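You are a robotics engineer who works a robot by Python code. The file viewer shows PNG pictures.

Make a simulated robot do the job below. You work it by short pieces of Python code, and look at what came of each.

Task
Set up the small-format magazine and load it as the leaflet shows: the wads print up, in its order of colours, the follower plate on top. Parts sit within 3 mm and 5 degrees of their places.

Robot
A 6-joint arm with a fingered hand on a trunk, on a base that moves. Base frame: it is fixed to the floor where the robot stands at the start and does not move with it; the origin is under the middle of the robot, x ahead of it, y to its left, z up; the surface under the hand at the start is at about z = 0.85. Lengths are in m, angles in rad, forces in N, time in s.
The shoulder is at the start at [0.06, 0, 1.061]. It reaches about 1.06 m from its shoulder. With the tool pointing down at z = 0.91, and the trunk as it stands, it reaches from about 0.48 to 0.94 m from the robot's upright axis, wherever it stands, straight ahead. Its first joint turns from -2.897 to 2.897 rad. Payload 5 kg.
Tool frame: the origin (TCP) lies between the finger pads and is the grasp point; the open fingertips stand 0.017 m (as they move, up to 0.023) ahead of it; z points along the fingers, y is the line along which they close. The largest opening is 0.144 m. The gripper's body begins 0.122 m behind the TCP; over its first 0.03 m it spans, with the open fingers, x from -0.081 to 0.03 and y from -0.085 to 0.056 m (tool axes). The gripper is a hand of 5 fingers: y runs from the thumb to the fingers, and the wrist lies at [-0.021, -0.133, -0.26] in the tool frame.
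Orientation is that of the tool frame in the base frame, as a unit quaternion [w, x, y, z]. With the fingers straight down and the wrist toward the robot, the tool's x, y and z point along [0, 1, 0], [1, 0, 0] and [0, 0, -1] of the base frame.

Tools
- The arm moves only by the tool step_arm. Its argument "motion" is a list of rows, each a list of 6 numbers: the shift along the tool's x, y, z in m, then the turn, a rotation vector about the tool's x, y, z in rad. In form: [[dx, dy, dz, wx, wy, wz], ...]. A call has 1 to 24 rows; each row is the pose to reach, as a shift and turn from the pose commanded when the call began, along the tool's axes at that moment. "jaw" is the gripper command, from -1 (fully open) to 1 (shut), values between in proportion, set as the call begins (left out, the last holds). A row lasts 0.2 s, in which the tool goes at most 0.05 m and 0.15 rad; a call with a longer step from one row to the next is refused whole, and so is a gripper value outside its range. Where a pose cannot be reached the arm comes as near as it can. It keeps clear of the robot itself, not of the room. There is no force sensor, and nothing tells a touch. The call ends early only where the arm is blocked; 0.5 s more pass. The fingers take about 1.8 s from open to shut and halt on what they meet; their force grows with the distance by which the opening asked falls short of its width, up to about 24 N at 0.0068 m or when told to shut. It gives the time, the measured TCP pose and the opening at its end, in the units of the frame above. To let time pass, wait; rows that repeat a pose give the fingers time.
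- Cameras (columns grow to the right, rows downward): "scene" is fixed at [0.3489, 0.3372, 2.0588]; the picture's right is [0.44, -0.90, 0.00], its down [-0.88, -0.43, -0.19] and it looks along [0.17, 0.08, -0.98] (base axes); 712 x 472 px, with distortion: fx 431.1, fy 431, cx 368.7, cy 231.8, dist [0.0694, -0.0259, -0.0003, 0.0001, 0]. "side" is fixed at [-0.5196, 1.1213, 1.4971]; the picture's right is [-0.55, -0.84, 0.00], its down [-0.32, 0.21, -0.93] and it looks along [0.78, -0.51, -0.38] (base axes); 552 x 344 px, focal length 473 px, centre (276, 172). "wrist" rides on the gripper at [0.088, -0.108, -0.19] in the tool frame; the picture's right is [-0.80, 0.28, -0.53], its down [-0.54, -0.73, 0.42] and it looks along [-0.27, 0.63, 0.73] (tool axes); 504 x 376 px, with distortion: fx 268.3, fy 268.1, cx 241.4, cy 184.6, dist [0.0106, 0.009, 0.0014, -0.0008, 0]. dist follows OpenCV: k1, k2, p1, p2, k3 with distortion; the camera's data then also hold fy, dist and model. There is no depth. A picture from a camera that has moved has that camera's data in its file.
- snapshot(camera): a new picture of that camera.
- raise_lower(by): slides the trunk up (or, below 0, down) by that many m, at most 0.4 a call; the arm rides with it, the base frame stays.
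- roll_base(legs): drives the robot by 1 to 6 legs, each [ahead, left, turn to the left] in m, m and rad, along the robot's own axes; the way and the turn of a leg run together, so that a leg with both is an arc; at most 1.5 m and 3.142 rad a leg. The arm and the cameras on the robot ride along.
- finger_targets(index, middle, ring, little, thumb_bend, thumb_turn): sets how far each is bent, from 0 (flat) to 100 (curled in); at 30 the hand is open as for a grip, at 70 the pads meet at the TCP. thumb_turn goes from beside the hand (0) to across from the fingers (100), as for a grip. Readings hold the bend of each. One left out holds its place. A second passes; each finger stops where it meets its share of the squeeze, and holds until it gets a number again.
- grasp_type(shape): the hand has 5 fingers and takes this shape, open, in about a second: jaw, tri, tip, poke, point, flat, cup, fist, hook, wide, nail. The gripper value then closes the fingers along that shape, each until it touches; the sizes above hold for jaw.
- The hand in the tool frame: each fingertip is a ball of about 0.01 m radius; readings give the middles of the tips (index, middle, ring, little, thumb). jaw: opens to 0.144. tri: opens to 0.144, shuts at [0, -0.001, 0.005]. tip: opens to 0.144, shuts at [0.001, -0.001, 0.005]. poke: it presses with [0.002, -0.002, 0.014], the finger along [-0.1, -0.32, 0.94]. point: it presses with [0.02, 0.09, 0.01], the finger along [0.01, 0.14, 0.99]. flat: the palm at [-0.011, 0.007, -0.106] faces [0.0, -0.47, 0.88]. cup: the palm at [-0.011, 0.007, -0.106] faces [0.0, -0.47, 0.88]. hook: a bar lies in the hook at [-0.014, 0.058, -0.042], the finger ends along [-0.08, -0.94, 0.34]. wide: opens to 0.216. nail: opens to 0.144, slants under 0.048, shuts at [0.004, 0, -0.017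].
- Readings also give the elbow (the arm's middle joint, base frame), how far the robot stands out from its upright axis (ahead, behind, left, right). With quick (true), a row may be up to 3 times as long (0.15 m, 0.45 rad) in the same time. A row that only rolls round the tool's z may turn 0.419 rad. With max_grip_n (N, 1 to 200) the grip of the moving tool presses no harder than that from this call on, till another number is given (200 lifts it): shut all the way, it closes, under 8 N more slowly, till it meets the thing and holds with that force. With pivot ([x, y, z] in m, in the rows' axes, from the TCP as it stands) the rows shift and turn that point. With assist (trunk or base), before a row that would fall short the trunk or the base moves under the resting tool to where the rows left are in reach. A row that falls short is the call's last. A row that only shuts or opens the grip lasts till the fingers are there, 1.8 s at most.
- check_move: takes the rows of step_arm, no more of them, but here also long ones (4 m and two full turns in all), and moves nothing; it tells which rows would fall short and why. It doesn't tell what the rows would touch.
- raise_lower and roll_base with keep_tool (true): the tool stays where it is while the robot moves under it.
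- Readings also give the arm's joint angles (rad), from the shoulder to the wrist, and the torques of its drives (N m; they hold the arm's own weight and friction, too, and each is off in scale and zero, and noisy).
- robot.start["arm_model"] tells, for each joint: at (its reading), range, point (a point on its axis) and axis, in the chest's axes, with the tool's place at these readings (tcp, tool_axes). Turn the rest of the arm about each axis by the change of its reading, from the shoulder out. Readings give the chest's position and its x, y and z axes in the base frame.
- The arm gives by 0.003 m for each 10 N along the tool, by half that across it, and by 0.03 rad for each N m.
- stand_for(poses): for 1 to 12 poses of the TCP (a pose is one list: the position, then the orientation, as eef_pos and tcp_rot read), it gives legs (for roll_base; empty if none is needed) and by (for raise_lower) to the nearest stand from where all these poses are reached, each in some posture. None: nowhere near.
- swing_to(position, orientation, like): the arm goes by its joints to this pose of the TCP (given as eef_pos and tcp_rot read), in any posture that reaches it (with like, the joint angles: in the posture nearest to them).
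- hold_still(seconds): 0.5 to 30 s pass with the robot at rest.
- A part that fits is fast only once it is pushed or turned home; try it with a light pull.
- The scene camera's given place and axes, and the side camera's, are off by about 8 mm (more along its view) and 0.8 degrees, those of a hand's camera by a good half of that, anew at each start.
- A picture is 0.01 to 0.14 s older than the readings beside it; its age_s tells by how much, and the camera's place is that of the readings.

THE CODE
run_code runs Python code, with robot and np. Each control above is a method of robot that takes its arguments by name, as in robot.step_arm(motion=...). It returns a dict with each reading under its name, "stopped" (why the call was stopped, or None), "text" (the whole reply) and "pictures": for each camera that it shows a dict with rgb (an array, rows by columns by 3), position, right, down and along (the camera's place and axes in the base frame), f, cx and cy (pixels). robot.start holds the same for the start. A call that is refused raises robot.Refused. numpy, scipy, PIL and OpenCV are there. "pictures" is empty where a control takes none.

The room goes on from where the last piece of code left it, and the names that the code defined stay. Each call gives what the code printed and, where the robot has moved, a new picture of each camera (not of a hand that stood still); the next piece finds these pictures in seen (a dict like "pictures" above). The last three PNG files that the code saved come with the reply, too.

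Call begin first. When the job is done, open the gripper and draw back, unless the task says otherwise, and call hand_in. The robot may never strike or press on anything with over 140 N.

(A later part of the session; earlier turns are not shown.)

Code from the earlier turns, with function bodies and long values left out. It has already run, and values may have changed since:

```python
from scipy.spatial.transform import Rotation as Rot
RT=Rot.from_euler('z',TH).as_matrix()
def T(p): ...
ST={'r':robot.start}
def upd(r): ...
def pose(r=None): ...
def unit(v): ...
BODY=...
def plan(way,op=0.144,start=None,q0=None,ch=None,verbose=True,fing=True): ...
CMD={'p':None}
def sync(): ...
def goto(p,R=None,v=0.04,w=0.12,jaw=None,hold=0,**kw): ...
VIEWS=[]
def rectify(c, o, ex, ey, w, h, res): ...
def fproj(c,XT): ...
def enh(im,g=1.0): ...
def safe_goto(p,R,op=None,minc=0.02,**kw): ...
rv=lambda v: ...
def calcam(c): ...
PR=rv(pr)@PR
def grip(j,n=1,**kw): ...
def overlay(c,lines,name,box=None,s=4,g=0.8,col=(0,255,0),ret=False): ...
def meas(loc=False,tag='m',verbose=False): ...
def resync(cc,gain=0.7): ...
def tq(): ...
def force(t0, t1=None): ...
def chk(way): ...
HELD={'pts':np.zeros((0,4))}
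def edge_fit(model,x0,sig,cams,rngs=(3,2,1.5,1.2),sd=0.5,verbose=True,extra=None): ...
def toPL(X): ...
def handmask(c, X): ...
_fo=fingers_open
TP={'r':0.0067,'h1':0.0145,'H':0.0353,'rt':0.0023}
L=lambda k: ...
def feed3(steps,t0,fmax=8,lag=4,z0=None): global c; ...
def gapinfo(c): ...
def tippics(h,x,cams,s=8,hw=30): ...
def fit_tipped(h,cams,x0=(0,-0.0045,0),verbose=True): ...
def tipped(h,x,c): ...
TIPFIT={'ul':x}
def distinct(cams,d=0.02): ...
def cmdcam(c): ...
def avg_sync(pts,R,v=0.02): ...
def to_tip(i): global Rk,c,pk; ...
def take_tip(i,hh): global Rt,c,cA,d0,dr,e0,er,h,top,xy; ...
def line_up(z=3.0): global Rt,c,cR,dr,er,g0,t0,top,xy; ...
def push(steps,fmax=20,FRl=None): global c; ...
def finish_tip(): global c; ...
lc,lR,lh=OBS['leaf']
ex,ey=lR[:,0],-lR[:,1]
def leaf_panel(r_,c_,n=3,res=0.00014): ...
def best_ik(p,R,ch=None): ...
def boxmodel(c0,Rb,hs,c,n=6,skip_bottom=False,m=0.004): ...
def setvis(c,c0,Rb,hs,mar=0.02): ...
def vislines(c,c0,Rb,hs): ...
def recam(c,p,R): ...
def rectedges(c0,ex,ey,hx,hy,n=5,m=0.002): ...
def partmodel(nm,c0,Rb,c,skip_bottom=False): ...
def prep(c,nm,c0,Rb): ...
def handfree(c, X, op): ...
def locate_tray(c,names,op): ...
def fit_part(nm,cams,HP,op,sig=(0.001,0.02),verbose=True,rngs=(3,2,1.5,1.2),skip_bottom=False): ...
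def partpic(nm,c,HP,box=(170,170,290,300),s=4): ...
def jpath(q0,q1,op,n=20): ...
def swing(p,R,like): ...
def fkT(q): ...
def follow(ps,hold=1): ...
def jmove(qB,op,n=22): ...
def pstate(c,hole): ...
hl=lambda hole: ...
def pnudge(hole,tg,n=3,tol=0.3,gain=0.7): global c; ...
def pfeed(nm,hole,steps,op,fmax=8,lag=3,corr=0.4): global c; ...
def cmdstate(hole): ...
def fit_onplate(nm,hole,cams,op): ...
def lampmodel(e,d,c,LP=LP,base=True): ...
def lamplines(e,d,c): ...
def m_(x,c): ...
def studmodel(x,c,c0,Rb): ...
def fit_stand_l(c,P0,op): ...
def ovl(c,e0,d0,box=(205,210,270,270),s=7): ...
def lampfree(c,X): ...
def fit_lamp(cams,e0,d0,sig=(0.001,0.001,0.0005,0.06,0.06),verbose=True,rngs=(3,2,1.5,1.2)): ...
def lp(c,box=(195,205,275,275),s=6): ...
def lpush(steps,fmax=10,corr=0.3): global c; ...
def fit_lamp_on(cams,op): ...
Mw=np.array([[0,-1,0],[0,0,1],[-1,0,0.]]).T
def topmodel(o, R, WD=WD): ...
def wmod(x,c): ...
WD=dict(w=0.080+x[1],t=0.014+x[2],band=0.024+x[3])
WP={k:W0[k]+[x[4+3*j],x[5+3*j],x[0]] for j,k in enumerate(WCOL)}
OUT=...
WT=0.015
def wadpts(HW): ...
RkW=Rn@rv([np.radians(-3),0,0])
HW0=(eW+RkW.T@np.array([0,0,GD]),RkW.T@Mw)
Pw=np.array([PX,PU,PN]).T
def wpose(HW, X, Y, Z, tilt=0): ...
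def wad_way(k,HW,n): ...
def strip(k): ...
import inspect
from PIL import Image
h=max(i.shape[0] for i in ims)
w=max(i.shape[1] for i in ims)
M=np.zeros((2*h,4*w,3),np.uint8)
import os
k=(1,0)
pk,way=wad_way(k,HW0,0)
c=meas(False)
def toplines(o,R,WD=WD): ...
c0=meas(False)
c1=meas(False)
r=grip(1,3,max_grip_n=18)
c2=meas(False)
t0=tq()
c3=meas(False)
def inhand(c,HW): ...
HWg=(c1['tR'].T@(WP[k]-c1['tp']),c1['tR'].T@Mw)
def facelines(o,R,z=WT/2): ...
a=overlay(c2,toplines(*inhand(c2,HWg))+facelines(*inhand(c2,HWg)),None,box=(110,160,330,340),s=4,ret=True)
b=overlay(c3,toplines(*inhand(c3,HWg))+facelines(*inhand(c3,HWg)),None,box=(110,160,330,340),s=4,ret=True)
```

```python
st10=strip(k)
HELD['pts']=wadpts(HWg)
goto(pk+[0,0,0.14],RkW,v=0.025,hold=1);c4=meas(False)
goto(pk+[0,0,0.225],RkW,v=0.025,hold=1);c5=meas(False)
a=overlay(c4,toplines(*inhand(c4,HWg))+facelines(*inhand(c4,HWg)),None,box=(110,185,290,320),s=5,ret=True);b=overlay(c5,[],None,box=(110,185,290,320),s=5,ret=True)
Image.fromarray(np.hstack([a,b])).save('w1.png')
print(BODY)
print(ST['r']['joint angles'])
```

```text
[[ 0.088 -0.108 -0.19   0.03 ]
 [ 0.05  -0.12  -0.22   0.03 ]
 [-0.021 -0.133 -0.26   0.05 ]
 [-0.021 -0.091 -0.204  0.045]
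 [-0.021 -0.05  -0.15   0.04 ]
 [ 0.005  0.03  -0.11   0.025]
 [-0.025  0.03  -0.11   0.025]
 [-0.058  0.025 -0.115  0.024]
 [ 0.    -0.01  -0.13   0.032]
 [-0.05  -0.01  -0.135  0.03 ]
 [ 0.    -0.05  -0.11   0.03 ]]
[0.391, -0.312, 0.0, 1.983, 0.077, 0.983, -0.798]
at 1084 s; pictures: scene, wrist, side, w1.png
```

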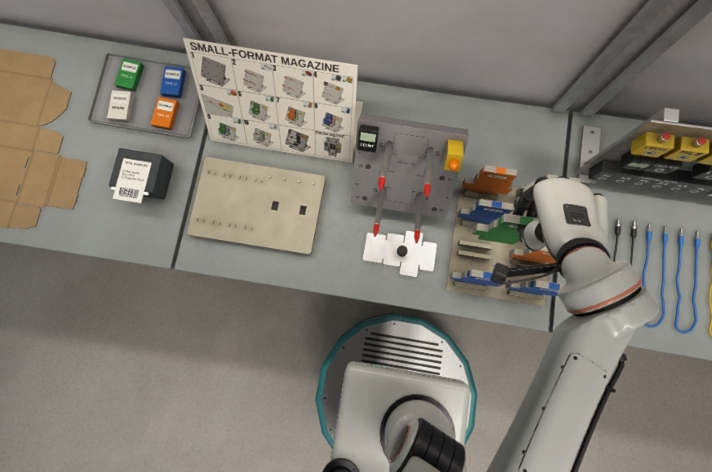

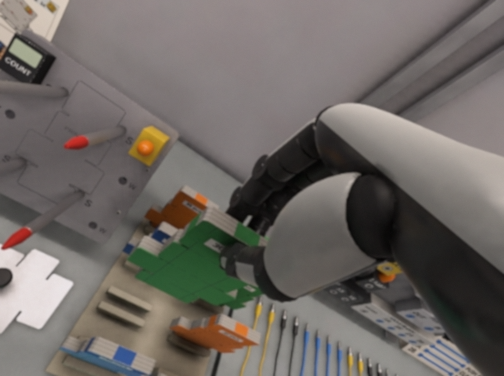

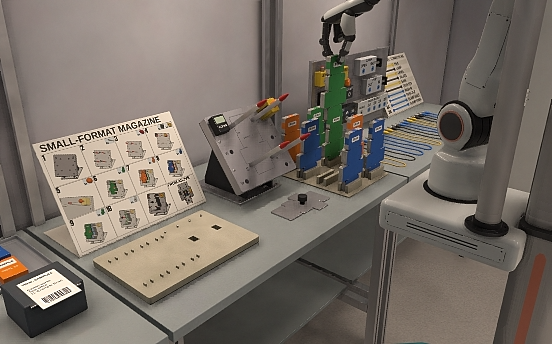

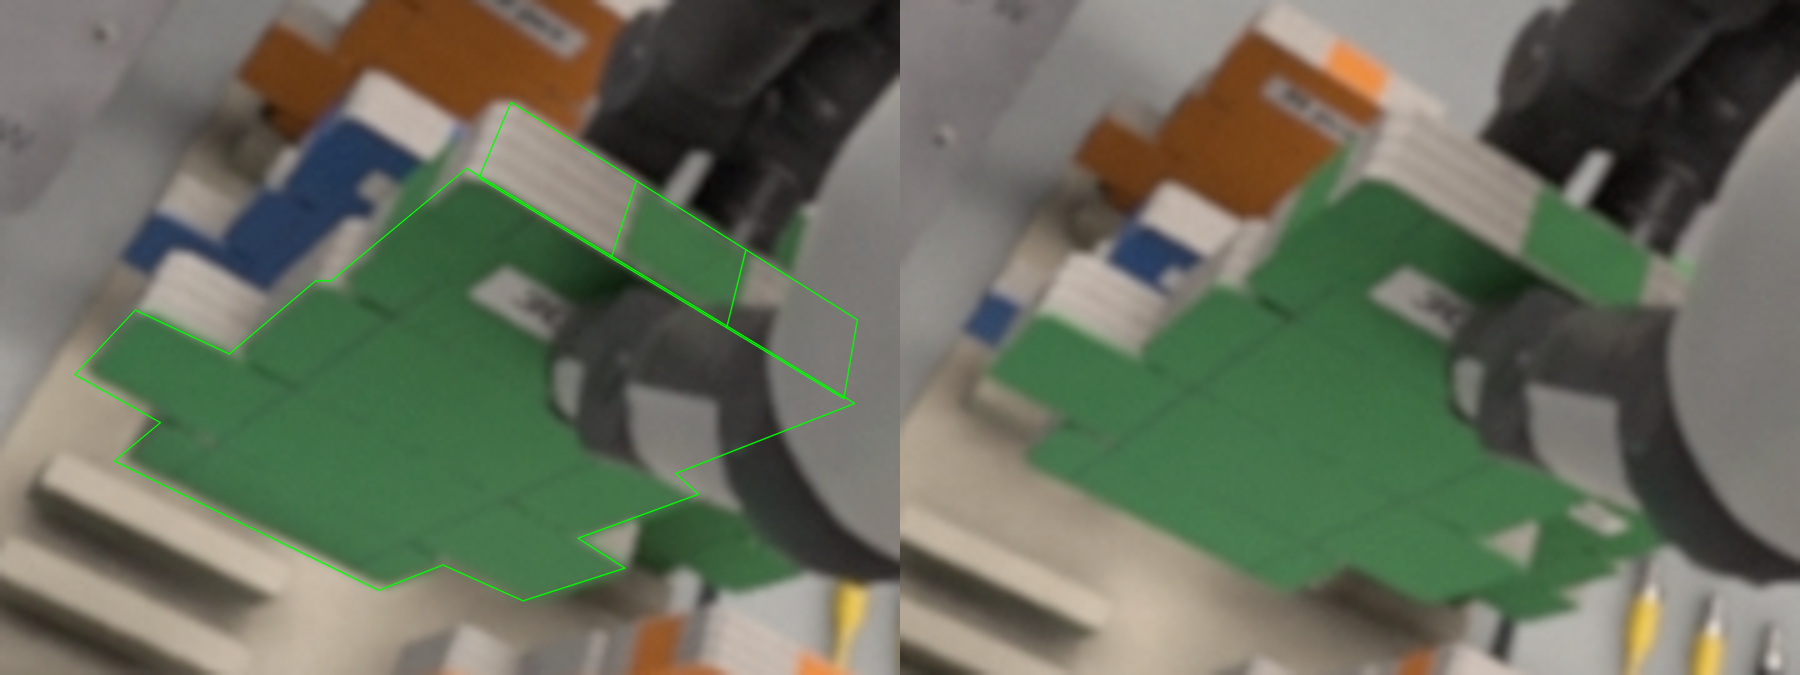

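```python
ims=[]
for (r_,c_) in [(0,1),(0,2),(0,3),(1,0)]:
    ims.append(leaf_panel(r_,c_,1,res=0.00014)[0])
h=max(i.shape[0] for i in ims);w=max(i.shape[1] for i in ims)
M=np.zeros((2*h,2*w,3),np.uint8)
for i,im in enumerate(ims):
    M[(i//2)*h:(i//2)*h+im.shape[0],(i%2)*w:(i%2)*w+im.shape[1]]=im
Image.fromarray(M).save('leaf2.png')
import types
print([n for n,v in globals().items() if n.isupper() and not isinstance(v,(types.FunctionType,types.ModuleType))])
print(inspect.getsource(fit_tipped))
```

```text
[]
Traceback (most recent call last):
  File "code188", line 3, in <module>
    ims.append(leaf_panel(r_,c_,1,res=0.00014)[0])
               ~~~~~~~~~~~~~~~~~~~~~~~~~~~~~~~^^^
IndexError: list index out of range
at 1084 s; pictures: none, as the robot has not moved
```

```python
def leaf_panel2(r_,c_,n=2,res=0.00016):
    w=0.42/4;hh_=0.088;o=lc-ex*0.21+ex*w*c_-ey*0.152+ey*(0.036+0.088*r_);mid=o+ex*w/2+ey*hh_/2
    sc=[]
    for v in VIEWS:
        kk=calcam(v);P_=np.array([mid+ex*w*a+ey*hh_*b for a,b in [(-.25,-.25),(.3,-.25),(.25,.25),(-.25,.25),(0,0)]]);u=fproj(kk,P_)
        if (u[:,0]>2).all() and (u[:,0]<502).all() and (u[:,1]>2).all() and (u[:,1]<374).all() and handmask(kk,P_).all() and ((P_-T(kk['position']))@(RT.T@np.array(kk['along']))>0).all():
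            sc.append((min(np.linalg.norm(u[1]-u[0])/w,np.linalg.norm(u[3]-u[0])/hh_),kk))
    sc.sort(key=lambda a:-a[0]);out=distinct([kk for s,kk in sc])[:n];print([round(s) for s,kk in sc[:3]])
    return [enh(rectify(kk,o,ex,ey,w,hh_,res),1.0) for kk in out]
try:
    ims=[]
    for (r_,c_) in [(0,1),(0,2),(0,3),(1,0)]:
        ims+=leaf_panel2(r_,c_,1)
    h=max(i.shape[0] for i in ims);w=max(i.shape[1] for i in ims)
    M=np.zeros((2*h,2*w,3),np.uint8)
    for i,im in enumerate(ims):
        M[(i//2)*h:(i//2)*h+im.shape[0],(i%2)*w:(i%2)*w+im.shape[1]]=im
    Image.fromarray(M).save('leaf2.png')
except Exception as e: print(e)
import types
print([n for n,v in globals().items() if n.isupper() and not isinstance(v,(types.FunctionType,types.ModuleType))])
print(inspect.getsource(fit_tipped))
print(sorted(os.listdir('.')))
```

```text
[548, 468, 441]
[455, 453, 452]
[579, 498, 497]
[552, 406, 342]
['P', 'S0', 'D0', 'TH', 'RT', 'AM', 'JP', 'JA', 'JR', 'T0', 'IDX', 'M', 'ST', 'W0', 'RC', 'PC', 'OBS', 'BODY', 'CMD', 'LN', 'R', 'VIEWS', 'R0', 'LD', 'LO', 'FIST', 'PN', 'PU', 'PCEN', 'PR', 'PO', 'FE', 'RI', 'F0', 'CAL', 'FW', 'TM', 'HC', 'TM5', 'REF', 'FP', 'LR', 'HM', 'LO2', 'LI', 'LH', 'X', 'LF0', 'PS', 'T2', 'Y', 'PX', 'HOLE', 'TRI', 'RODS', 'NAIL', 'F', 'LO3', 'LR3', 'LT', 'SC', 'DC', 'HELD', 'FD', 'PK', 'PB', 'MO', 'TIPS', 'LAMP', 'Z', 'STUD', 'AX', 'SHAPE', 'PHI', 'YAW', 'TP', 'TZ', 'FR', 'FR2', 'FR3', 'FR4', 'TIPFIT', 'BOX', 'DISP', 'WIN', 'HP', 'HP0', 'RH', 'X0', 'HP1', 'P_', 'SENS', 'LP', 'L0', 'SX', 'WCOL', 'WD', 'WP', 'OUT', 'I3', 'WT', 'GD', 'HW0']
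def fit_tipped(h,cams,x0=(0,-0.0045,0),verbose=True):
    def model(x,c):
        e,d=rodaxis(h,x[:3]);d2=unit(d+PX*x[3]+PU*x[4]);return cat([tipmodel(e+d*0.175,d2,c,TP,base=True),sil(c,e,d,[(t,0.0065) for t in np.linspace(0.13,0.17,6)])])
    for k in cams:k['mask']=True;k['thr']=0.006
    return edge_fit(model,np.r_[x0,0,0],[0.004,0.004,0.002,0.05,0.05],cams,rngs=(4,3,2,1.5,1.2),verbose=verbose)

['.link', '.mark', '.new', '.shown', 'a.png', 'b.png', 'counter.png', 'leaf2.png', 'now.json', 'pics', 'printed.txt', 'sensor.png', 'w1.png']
at 1084 s; pictures: leaf2.png
```

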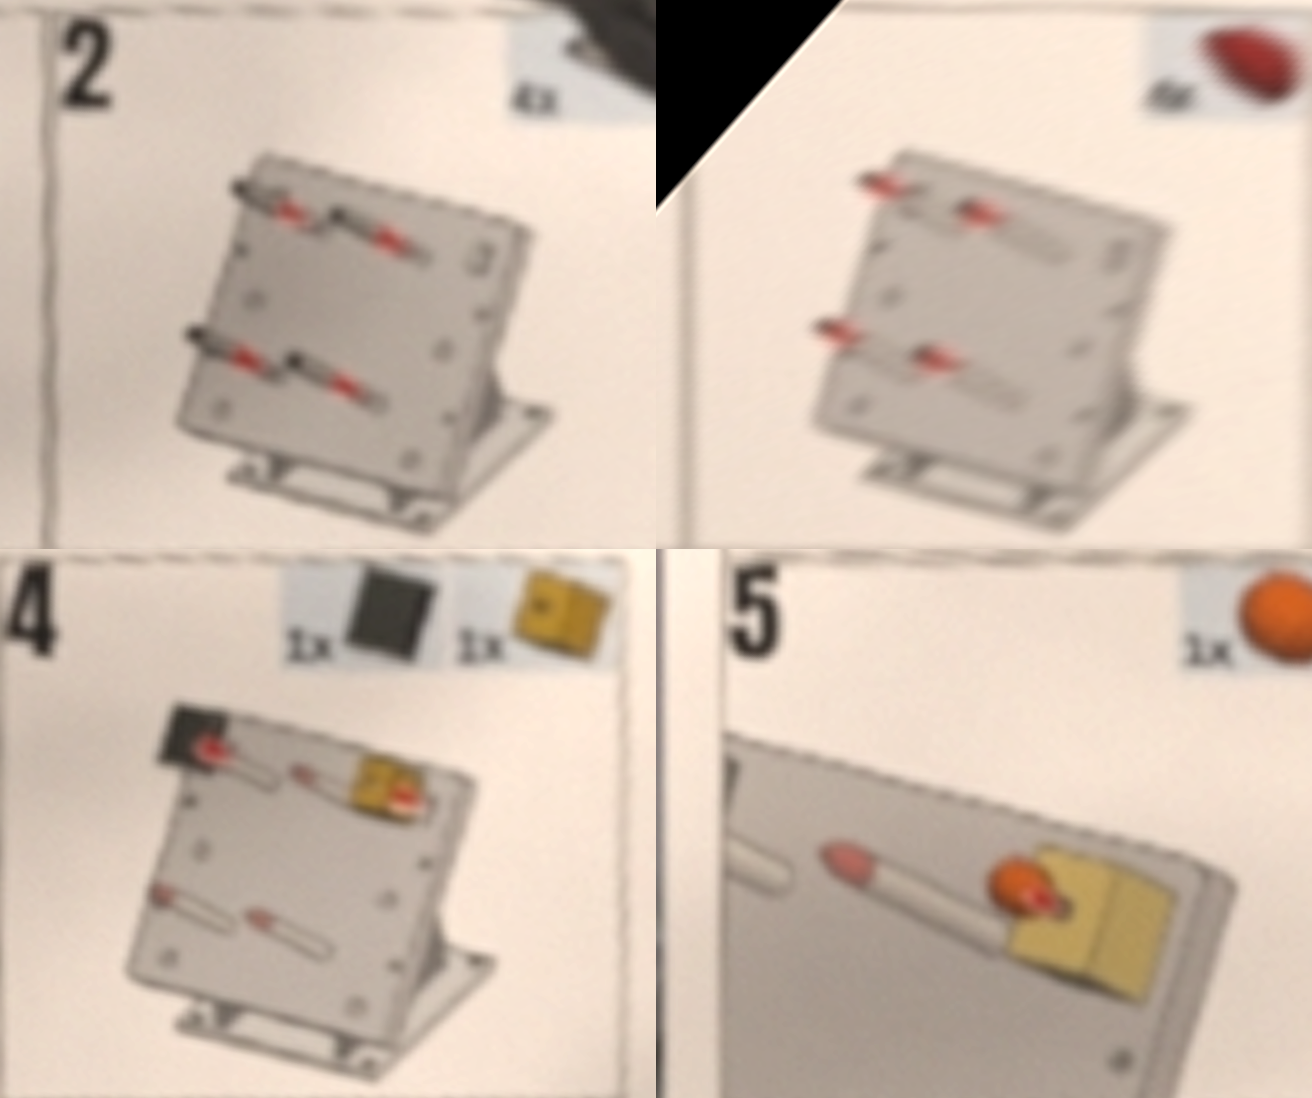

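```python
SEG=[((-0.040,0.090),(-0.040,0.048),4),((-0.042,0.033),(-0.042,-0.003),3),((-0.047,-0.0096),(-0.059,-0.011),3),((-0.063,-0.017),(-0.063,-0.055),4),((-0.059,-0.061),(-0.046,-0.0627),3),((-0.040,-0.072),(-0.040,-0.097),3),
((-0.035,-0.1035),(0.035,-0.1035),8),((0.040,-0.097),(0.040,-0.070),3),((0.046,-0.0627),(0.059,-0.061),3),((0.063,-0.055),(0.063,-0.017),4),((0.059,-0.011),(0.051,-0.0096),2),((0.048,-0.003),(0.048,0.033),3),((0.040,0.048),(0.040,0.090),4),((0.034,0.097),(-0.034,0.097),8)]
def outline_pts(d):
    X_=[];T_=[]
    for a,b,n in SEG:
        a=np.array(a);b=np.array(b);t=(b-a)/np.linalg.norm(b-a);nin=np.array([-t[1],t[0]])
        for s in np.linspace(0,1,n):X_.append(a+(b-a)*s+nin*d);T_.append(t)
    return np.array(X_),np.array(T_)
def wadmodel(o,R,d,top=True):
    # o: middle of the top face (true), R axes
    X_,T_=outline_pts(d)
    X=o+np.c_[X_[:,0],X_[:,1]-0.097+d,np.full(len(X_),WT/2)]@R.T;Tn=np.c_[T_,np.zeros(len(T_))]@R.T
    if top:
        Xs=[];Ts=[]
        for t in np.linspace(-0.032,0.032,8):Xs.append(o+R@[t,0,-WT/2]);Ts.append(R[:,0])
        for s in (-1,1):
            for t in (-0.003,0,0.003):Xs.append(o+R@[s*0.012,0,t]);Ts.append(R[:,2])
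        X=np.vstack([X,Xs]);Tn=np.vstack([Tn,Ts])
    return X,Tn
def realout(d):
    # polygon inset by d
    P_=OUT[:-1][::-1];n=len(P_);o=[]
    for i in range(n):
        a,b,c_=P_[i-1],P_[i],P_[(i+1)%n];t1=unit(b-a);t2=unit(c_-b);n1=np.array([-t1[1],t1[0]]);n2=np.array([-t2[1],t2[0]])
        o.append(b+d*(n1+n2)/(1+n1@n2))
    return np.array(o+[o[0]])
def facelines(o,R,d=0.0015,z=WT/2): return [np.array([o+R@[x,y-0.097+d,z] for x,y in realout(d)])]
def fit_inhand(cams,HW,d0=0.0015,sd_d=0.002,sig=(0.001,0.001,0.001,0.03,0.03,0.03),verbose=True):
    def HWx(x): return HW[0]+HW[1]@x[:3],HW[1]@rv(x[3:6])
    keepm={}
    for c in cams:
        X,_=wadmodel(*inhand(c,HW),d0);u=fproj(c,X)
        # hidden by the thumb
        m=~((u[:,0]>216)&(u[:,1]>243)&(u[:,1]<278+(u[:,0]-222)*0.55))&(u[:,0]<258)
        keepm[id(c)]=m;c['mask']=False;c['thr']=0.006
    def model(x,c):
        X,Tn=wadmodel(*inhand(c,HWx(x)),x[6]);m=keepm[id(c)];return X[m],Tn[m]
    x=edge_fit(model,np.r_[np.zeros(6),d0],list(sig)+[sd_d],cams,rngs=(3,2,1.5,1.2),verbose=verbose)
    return HWx(x),x[6]
HW,dd=fit_inhand([c3,c4,c5],HWg)
print(HW,dd)
a=overlay(c3,toplines(*inhand(c3,HW))+facelines(*inhand(c3,HW),dd),None,box=(110,185,290,320),s=5,ret=True);b=overlay(c4,facelines(*inhand(c4,HW),dd),None,box=(110,185,290,320),s=5,ret=True)
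Image.fromarray(np.hstack([a,b])).save('w1.png')
```

```text
fit [ 0.52  1.31  0.5   3.96 -4.73  2.82 -0.14] sd [0.31 0.6  0.4  1.36 2.   1.45 0.19] n [48, 52, 52] rms 0.33
(array([ 0.0002, -0.0009, -0.01  ]), array([[-1.    ,  0.0005,  0.0003],
       [-0.0003,  0.0515, -0.9987],
       [-0.0005, -0.9987, -0.0515]])) -0.0001364891343379508
at 1084 s; pictures: w1.png
```

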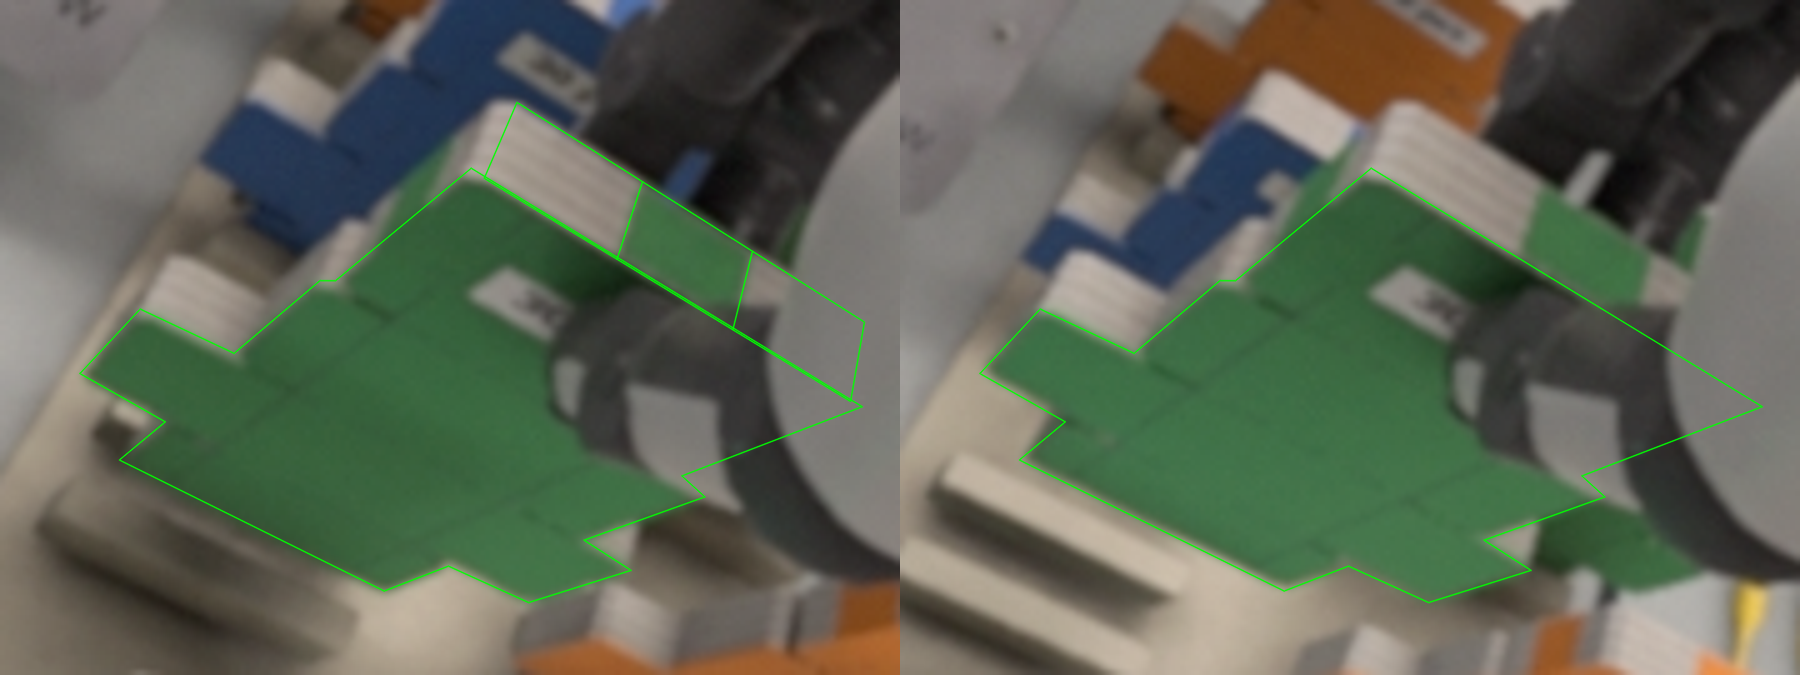

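```python
HW=(0.5*(HW[0]+HWg[0]),HW[1]);HELD['pts']=wadpts(HW)
way=[wpose(HW,0.06,-0.06,0.26,15),wpose(HW,0,-0.1015,0.20,0)]
ok,q=plan(way,op=0.012);print(chk(way));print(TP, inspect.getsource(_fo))
goto(*way[0],v=0.03,w=0.08,hold=1);c6=meas(True,verbose=True)
HW6,d6=fit_inhand([c6],HW,d0=0,sd_d=0.0003)
overlay(c6,facelines(*inhand(c6,HW),0),'w1.png',box=(0,0,330,376),s=3)
```

```text
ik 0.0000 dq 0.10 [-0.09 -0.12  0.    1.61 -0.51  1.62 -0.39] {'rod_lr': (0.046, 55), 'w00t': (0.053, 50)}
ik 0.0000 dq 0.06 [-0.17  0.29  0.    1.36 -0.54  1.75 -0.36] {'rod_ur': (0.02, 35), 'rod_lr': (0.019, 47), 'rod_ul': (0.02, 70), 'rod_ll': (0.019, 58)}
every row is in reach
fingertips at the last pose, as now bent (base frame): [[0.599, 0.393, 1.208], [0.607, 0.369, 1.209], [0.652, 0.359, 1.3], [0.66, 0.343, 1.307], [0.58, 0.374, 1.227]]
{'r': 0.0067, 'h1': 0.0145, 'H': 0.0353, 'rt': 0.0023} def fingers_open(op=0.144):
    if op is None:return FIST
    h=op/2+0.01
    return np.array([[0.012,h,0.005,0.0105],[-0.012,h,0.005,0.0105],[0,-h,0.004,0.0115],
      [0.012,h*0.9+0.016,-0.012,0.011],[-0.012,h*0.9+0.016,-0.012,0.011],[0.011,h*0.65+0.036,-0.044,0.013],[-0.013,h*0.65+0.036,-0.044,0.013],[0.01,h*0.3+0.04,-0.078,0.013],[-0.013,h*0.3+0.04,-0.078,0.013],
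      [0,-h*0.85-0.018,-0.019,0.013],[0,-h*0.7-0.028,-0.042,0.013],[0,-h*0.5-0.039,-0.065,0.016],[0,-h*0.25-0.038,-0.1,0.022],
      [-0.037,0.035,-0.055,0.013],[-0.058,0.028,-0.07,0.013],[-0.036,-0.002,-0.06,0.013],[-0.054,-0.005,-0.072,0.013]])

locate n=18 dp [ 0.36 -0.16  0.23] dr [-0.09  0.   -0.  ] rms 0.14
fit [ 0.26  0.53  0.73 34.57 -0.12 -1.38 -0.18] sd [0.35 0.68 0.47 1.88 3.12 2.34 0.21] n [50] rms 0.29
at 1086 s; pictures: scene, wrist, side, w1.png
```

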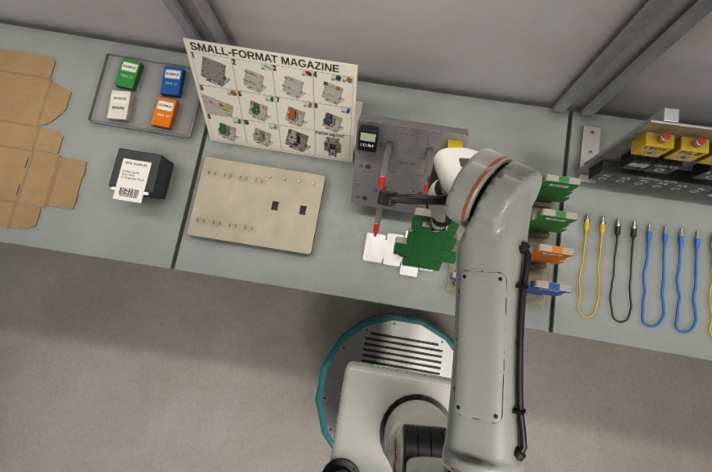

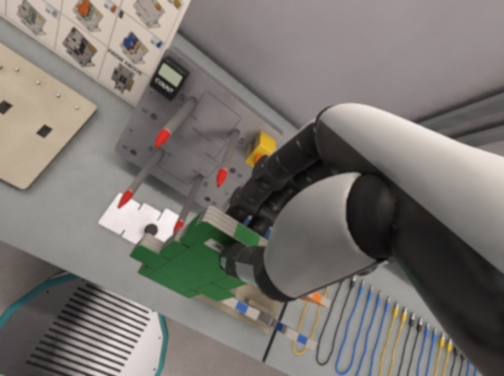

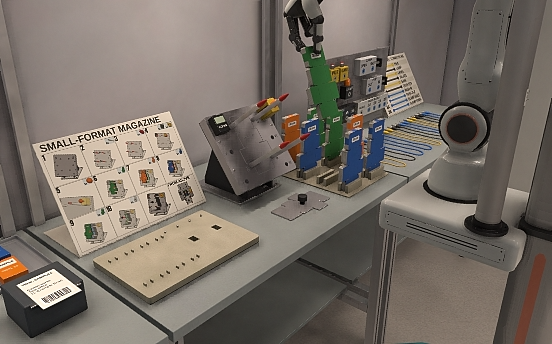

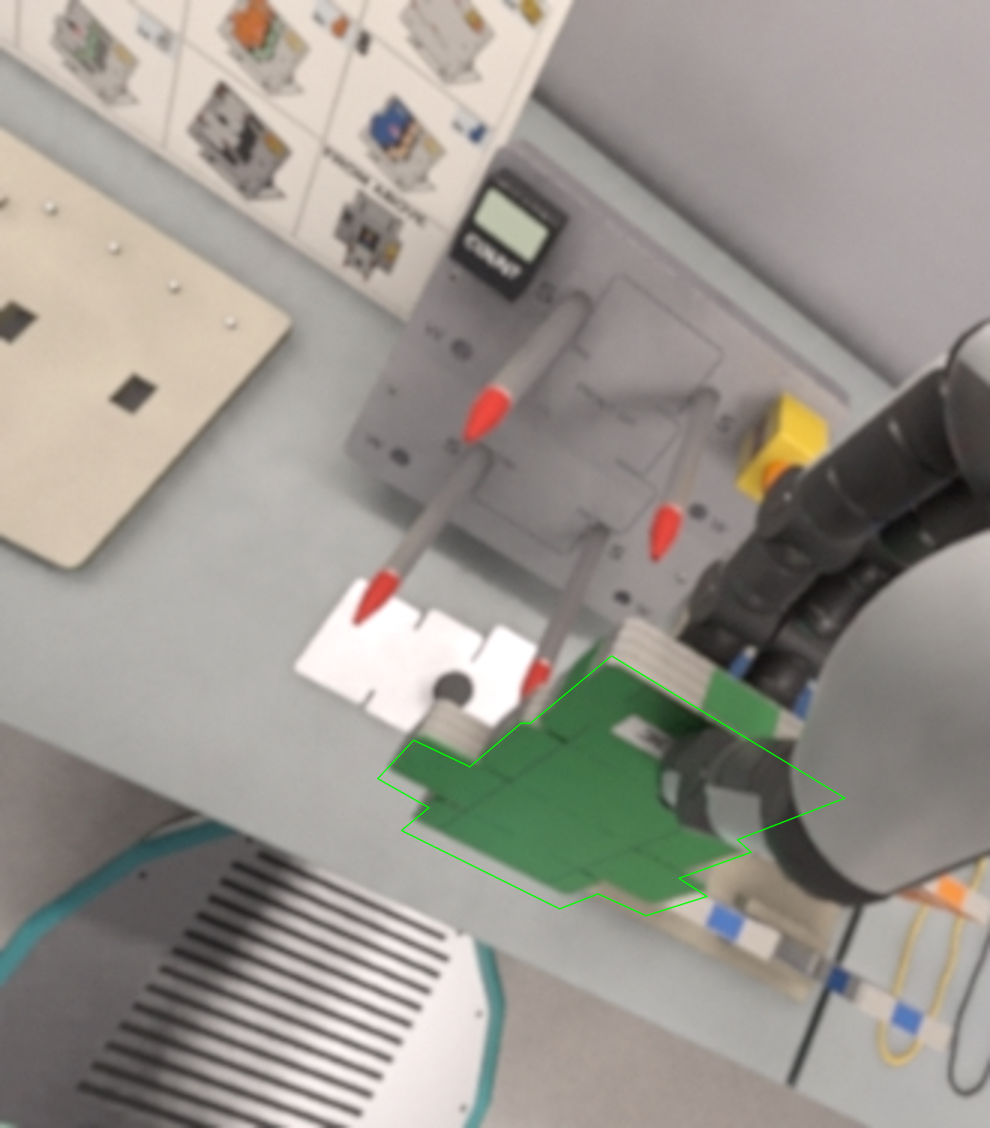

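```python
def inh(c,HWp,tag=''):
    H_,_=fit_inhand([c],HWp,d0=0,sd_d=0.0001,sig=(0.0007,0.0007,0.0007,0.05,0.02,0.02),verbose=False)
    print(tag,'in hand: o',np.round(H_[0]*1000,1),'rot',np.round(np.degrees(Rot.from_matrix(HW0[1].T@H_[1]).as_rotvec()),2));return H_
H1=inh(c6,HW6,'t0')
upd(robot.hold_still(seconds=2));H1=inh(meas(False),H1,'+2s')
r=grip(1,3,max_grip_n=200);print(r['opening'],r['fingertips'][:2],r['fingertips'][4]);H1=inh(meas(False),H1,'firm')
upd(robot.hold_still(seconds=2));c7=meas(False);H1=inh(c7,H1,'+2s')
overlay(c7,facelines(*inhand(c7,H1),0),'w1.png',box=(110,185,290,320),s=5)
```

```text
t0 in hand: o [  0.4  -1.6 -10.2] rot [ 2.05 -0.05 -0.06]
+2s in hand: o [  0.5  -1.7 -10.4] rot [ 2.2   0.04 -0.06]
0.0081 [[0.0125, 0.0122, 0.0066], [-0.011, 0.0135, 0.0066]] [0.0007, -0.0175, 0.0034]
firm in hand: o [  1.   -1.6 -10.7] rot [ 1.67  0.94 -0.37]
+2s in hand: o [  1.1  -2.  -10.8] rot [ 2.15  0.87 -0.44]
at 1091 s; pictures: scene, wrist, side, w1.png
```

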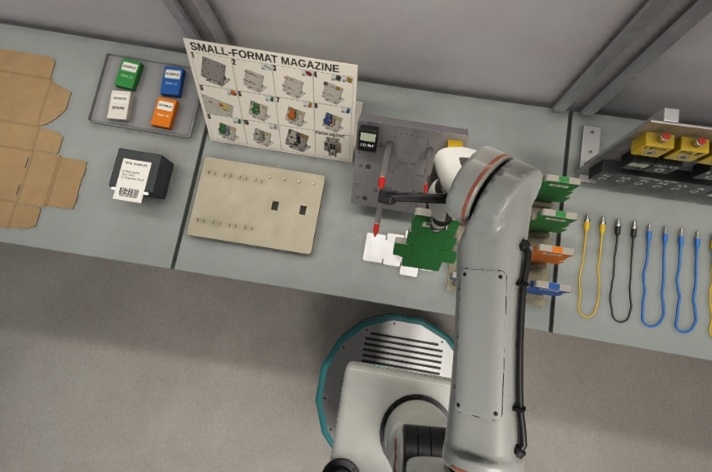

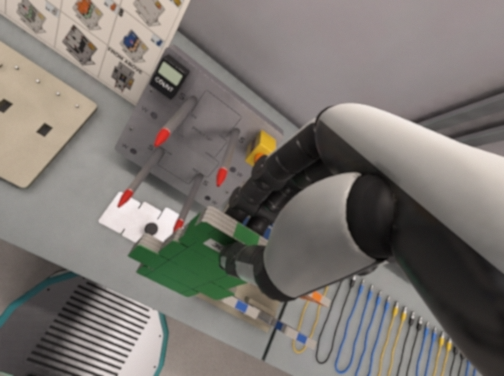

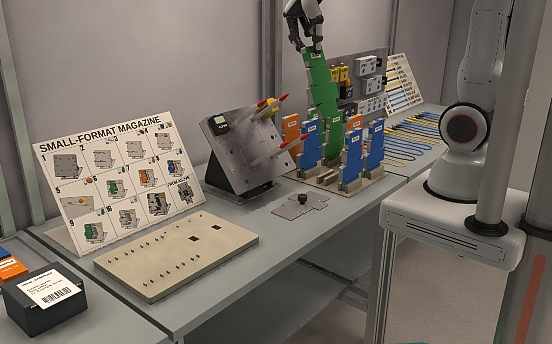

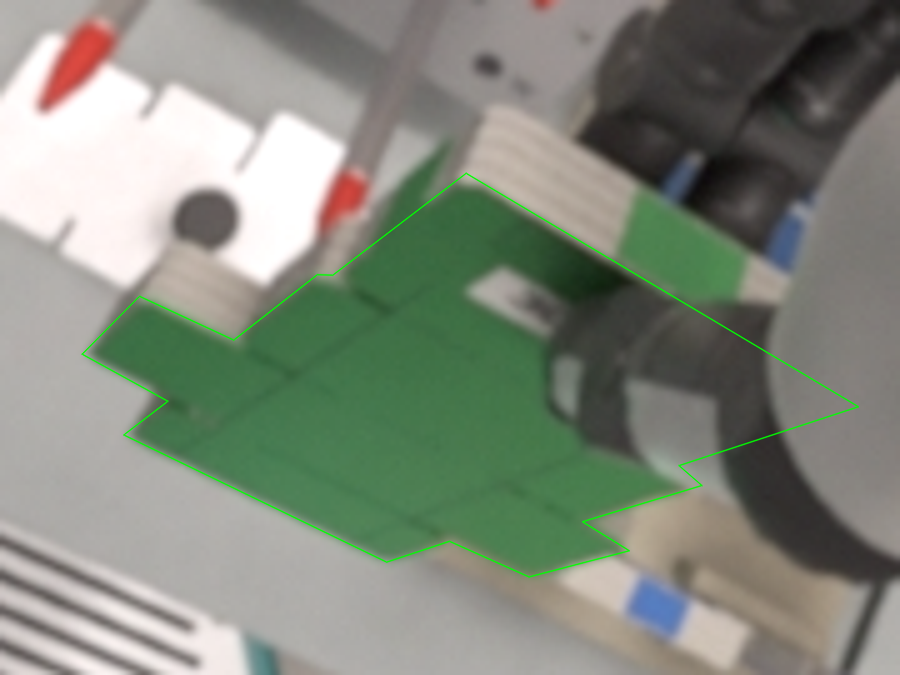

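```python
def wstate(c,H,pr=True):
    o,R=inhand(c,H);bb=toPL(o+R@[0,-0.2005,-WT/2])*1000;tp_=toPL(o+R@[0,0,-WT/2])*1000;Rp=PR.T@R
    tilt=np.degrees(np.arcsin(Rp[2,1]));roll=np.degrees(np.arcsin(Rp[2,0]));yaw=np.degrees(np.arcsin(Rp[1,0]))
    if pr:print('bottom',np.round(bb,1),'top',np.round(tp_,1),'tilt %.1f roll %.1f yaw %.2f'%(tilt,roll,yaw))
    return bb,tp_,tilt,roll,yaw
WS={'H':H1}
def wlook(tag='',gain=0.7):
    c=meas(True);WS['H']=inh(c,WS['H'],tag);dp,dr=resync(c,gain);s=wstate(c,WS['H']);WS['c']=c;HELD['pts']=wadpts(WS['H']);return c,s
def wgo(X,Y,Z,tilt,v=0.015,w=0.06): return goto(*wpose(WS['H'],X,Y,Z,tilt),v=v,w=w,hold=1)
print(Pw.T@PR)
way=[wpose(H1,0,-0.099,0.205,12),wpose(H1,0,-0.099,0.10,12),wpose(H1,0,-0.099,0.0,13)]
ok,q=plan(way,op=0.012);print(chk(way))
wgo(0,-0.099,0.205,12,v=0.025);c,s=wlook()
wgo(0,-0.099,0.185,12);c,s=wlook()
overlay(c,facelines(*inhand(c,WS['H']),0),'w1.png',box=(40,80,330,340),s=4)
```

```text
[[ 1.  0. -0.]
 [ 0.  1. -0.]
 [-0. -0.  1.]]
ik 0.0000 dq 0.04 [-0.21  0.04  0.    1.61 -0.51  1.54 -0.22] {'rod_ur': (0.048, 15), 'rod_lr': (0.035, 49), 'rod_ul': (0.049, 14), 'rod_ll': (0.034, 56)}
ik 0.0000 dq 0.04 [-0.18  0.28  0.    1.47 -0.46  1.41 -0.2 ] {'rod_ur': (-0.002, 34), 'rod_lr': (-0.005, 47), 'rod_ul': (-0.0, 71), 'rod_ll': (-0.005, 58)}
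ik 0.0000 dq 0.05 [-0.16  0.51  0.    1.29 -0.43  1.33 -0.18] {'plate': (0.006, 55), 'rod_ur': (-0.002, 34), 'rod_lr': (-0.005, 47), 'rod_ul': (-0.0, 71), 'rod_ll': (-0.005, 58), 'counter': (0.04, 70), 'sensor': (0.039, 38), 'lamp': (0.048, 34)}
every row is in reach
fingertips at the last pose, as now bent (base frame): [[0.718, 0.429, 1.108], [0.725, 0.406, 1.108], [0.753, 0.39, 1.207], [0.759, 0.373, 1.214], [0.696, 0.41, 1.122]]
 in hand: o [  1.1  -2.3 -10.9] rot [ 2.83  0.84 -0.46]
bottom [  2.  -99.1 204.4] top [  1.6  96.6 247.9] tilt 12.6 roll -0.2 yaw 0.15
 in hand: o [  1.2  -2.3 -11.1] rot [ 2.92 -0.9  -0.21]
bottom [ -0.1 -98.5 184.6] top [  0.2  97.5 227. ] tilt 12.2 roll 1.8 yaw -0.48
at 1093 s; pictures: scene, wrist, side, w1.png
```

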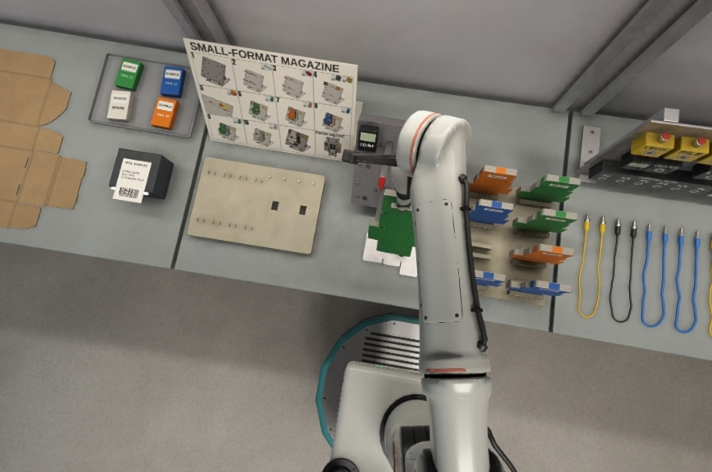

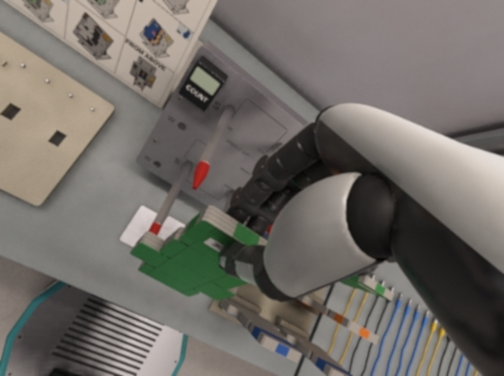

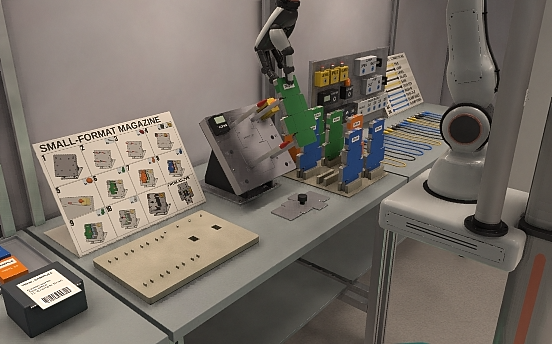

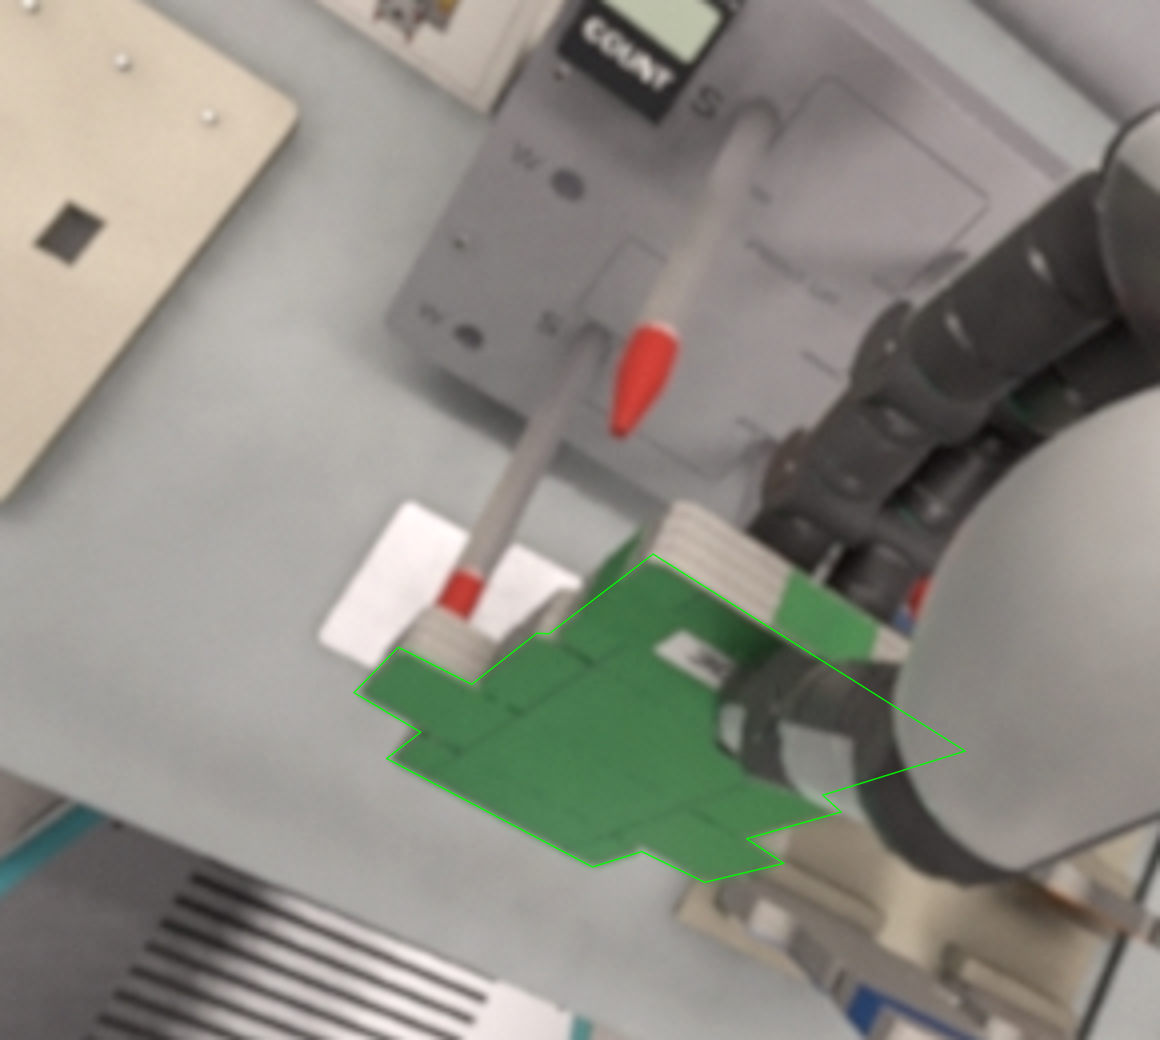

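```python
WS['pin']=HW[0]-HW[1]@[0,0.013,0]
def inh(c,HWp,tag='',pr=True):
    Hp=(WS['pin']+HWp[1]@[0,0.013,0],HWp[1])
    H_,_=fit_inhand([c],Hp,d0=-0.0002,sd_d=0.0002,sig=(0.0007,0.0005,0.0007,0.05,0.02,0.02),verbose=False)
    if pr:print(tag,'in hand: o',np.round(H_[0]*1000,1),'rot',np.round(np.degrees(Rot.from_matrix(HW0[1].T@H_[1]).as_rotvec()),2),end=' | ')
    return H_
c,s=wlook(gain=0.3)
cs=[]
for Z_ in (0.16,0.13,0.10):
    wgo(0,-0.0995,Z_,12,v=0.008);c,s=wlook();cs.append(c)
    if abs(s[0][2]-Z_*1000)>5:break
Image.fromarray(np.hstack([overlay(c,[],None,box=(70,100,300,330),s=3,ret=True) for c in cs])).save('w1.png')
```

```text
in hand: o [ 0.5 -1.4 -9.5] rot [ 2.81 -0.94 -0.26] | bottom [   0.5 -100.   183.6] top [  1.   96.1 225.6] tilt 12.1 roll 1.8 yaw -0.55
 in hand: o [ 0.6 -1.4 -9.5] rot [ 2.84 -0.94 -0.21] | bottom [  1.5 -98.8 159.3] top [  0.3  97.3 201.3] tilt 12.1 roll 0.4 yaw 0.27
 in hand: o [ 0.8 -1.5 -9.4] rot [ 2.43 -0.4   0.47] | bottom [  1.5 -99.7 131. ] top [ -0.8  96.5 172.1] tilt 11.9 roll -0.3 yaw 0.75
 in hand: o [ 0.9 -1.4 -9.3] rot [ 2.47 -0.41  0.67] | bottom [   1.  -100.1  100.8] top [ -0.1  96.  142.2] tilt 11.9 roll -0.3 yaw 0.39
at 1098 s; pictures: scene, wrist, side
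```

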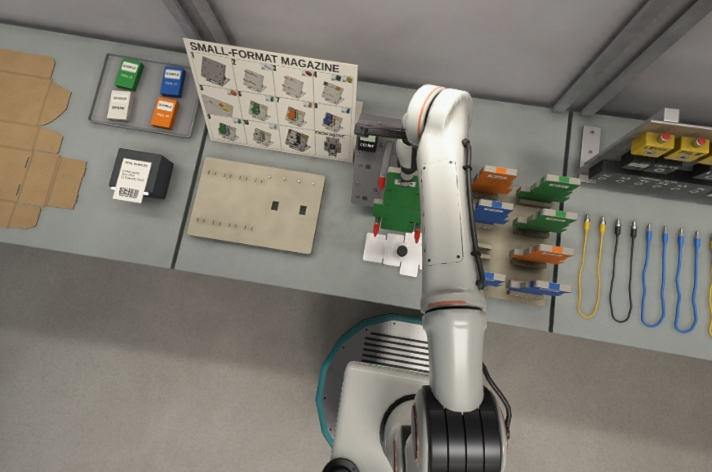

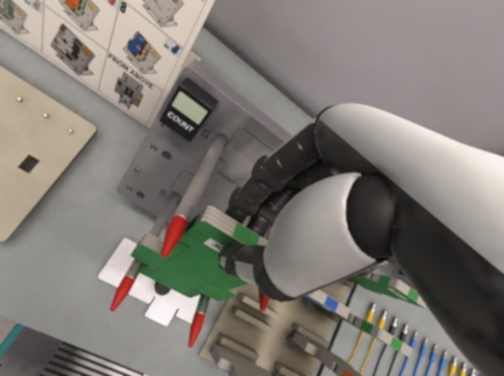

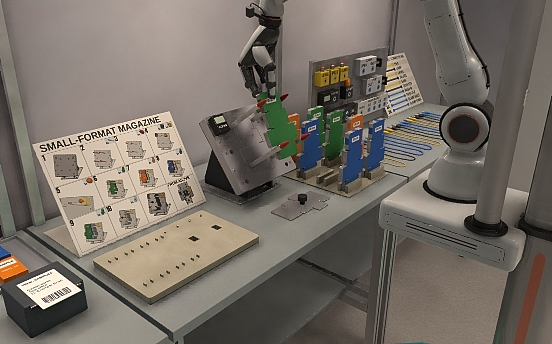

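```python
print(TIPFIT)
Image.fromarray(np.hstack([overlay(c,[],None,box=(90,170,290,360),s=3.3,ret=True) for c in cs])).save('w1.png')
r=robot.snapshot(camera='scene');im=r['pictures']['scene']['rgb']
Image.fromarray(im[150:280,350:450]).resize((800,1040),Image.BICUBIC).save('w2.png')
```

```text
{'ul': array([-0.0011, -0.0044,  0.0004,  0.0456, -0.0148]), 'ur': array([-0.0008, -0.0046,  0.0001,  0.0068,  0.0023]), 'lr': array([-0.0003, -0.0046,  0.0006,  0.0191,  0.0077]), 'll': array([ 0.0011, -0.0045,  0.0004,  0.0108,  0.0043])}
at 1098 s; pictures: w1.png, w2.png
```

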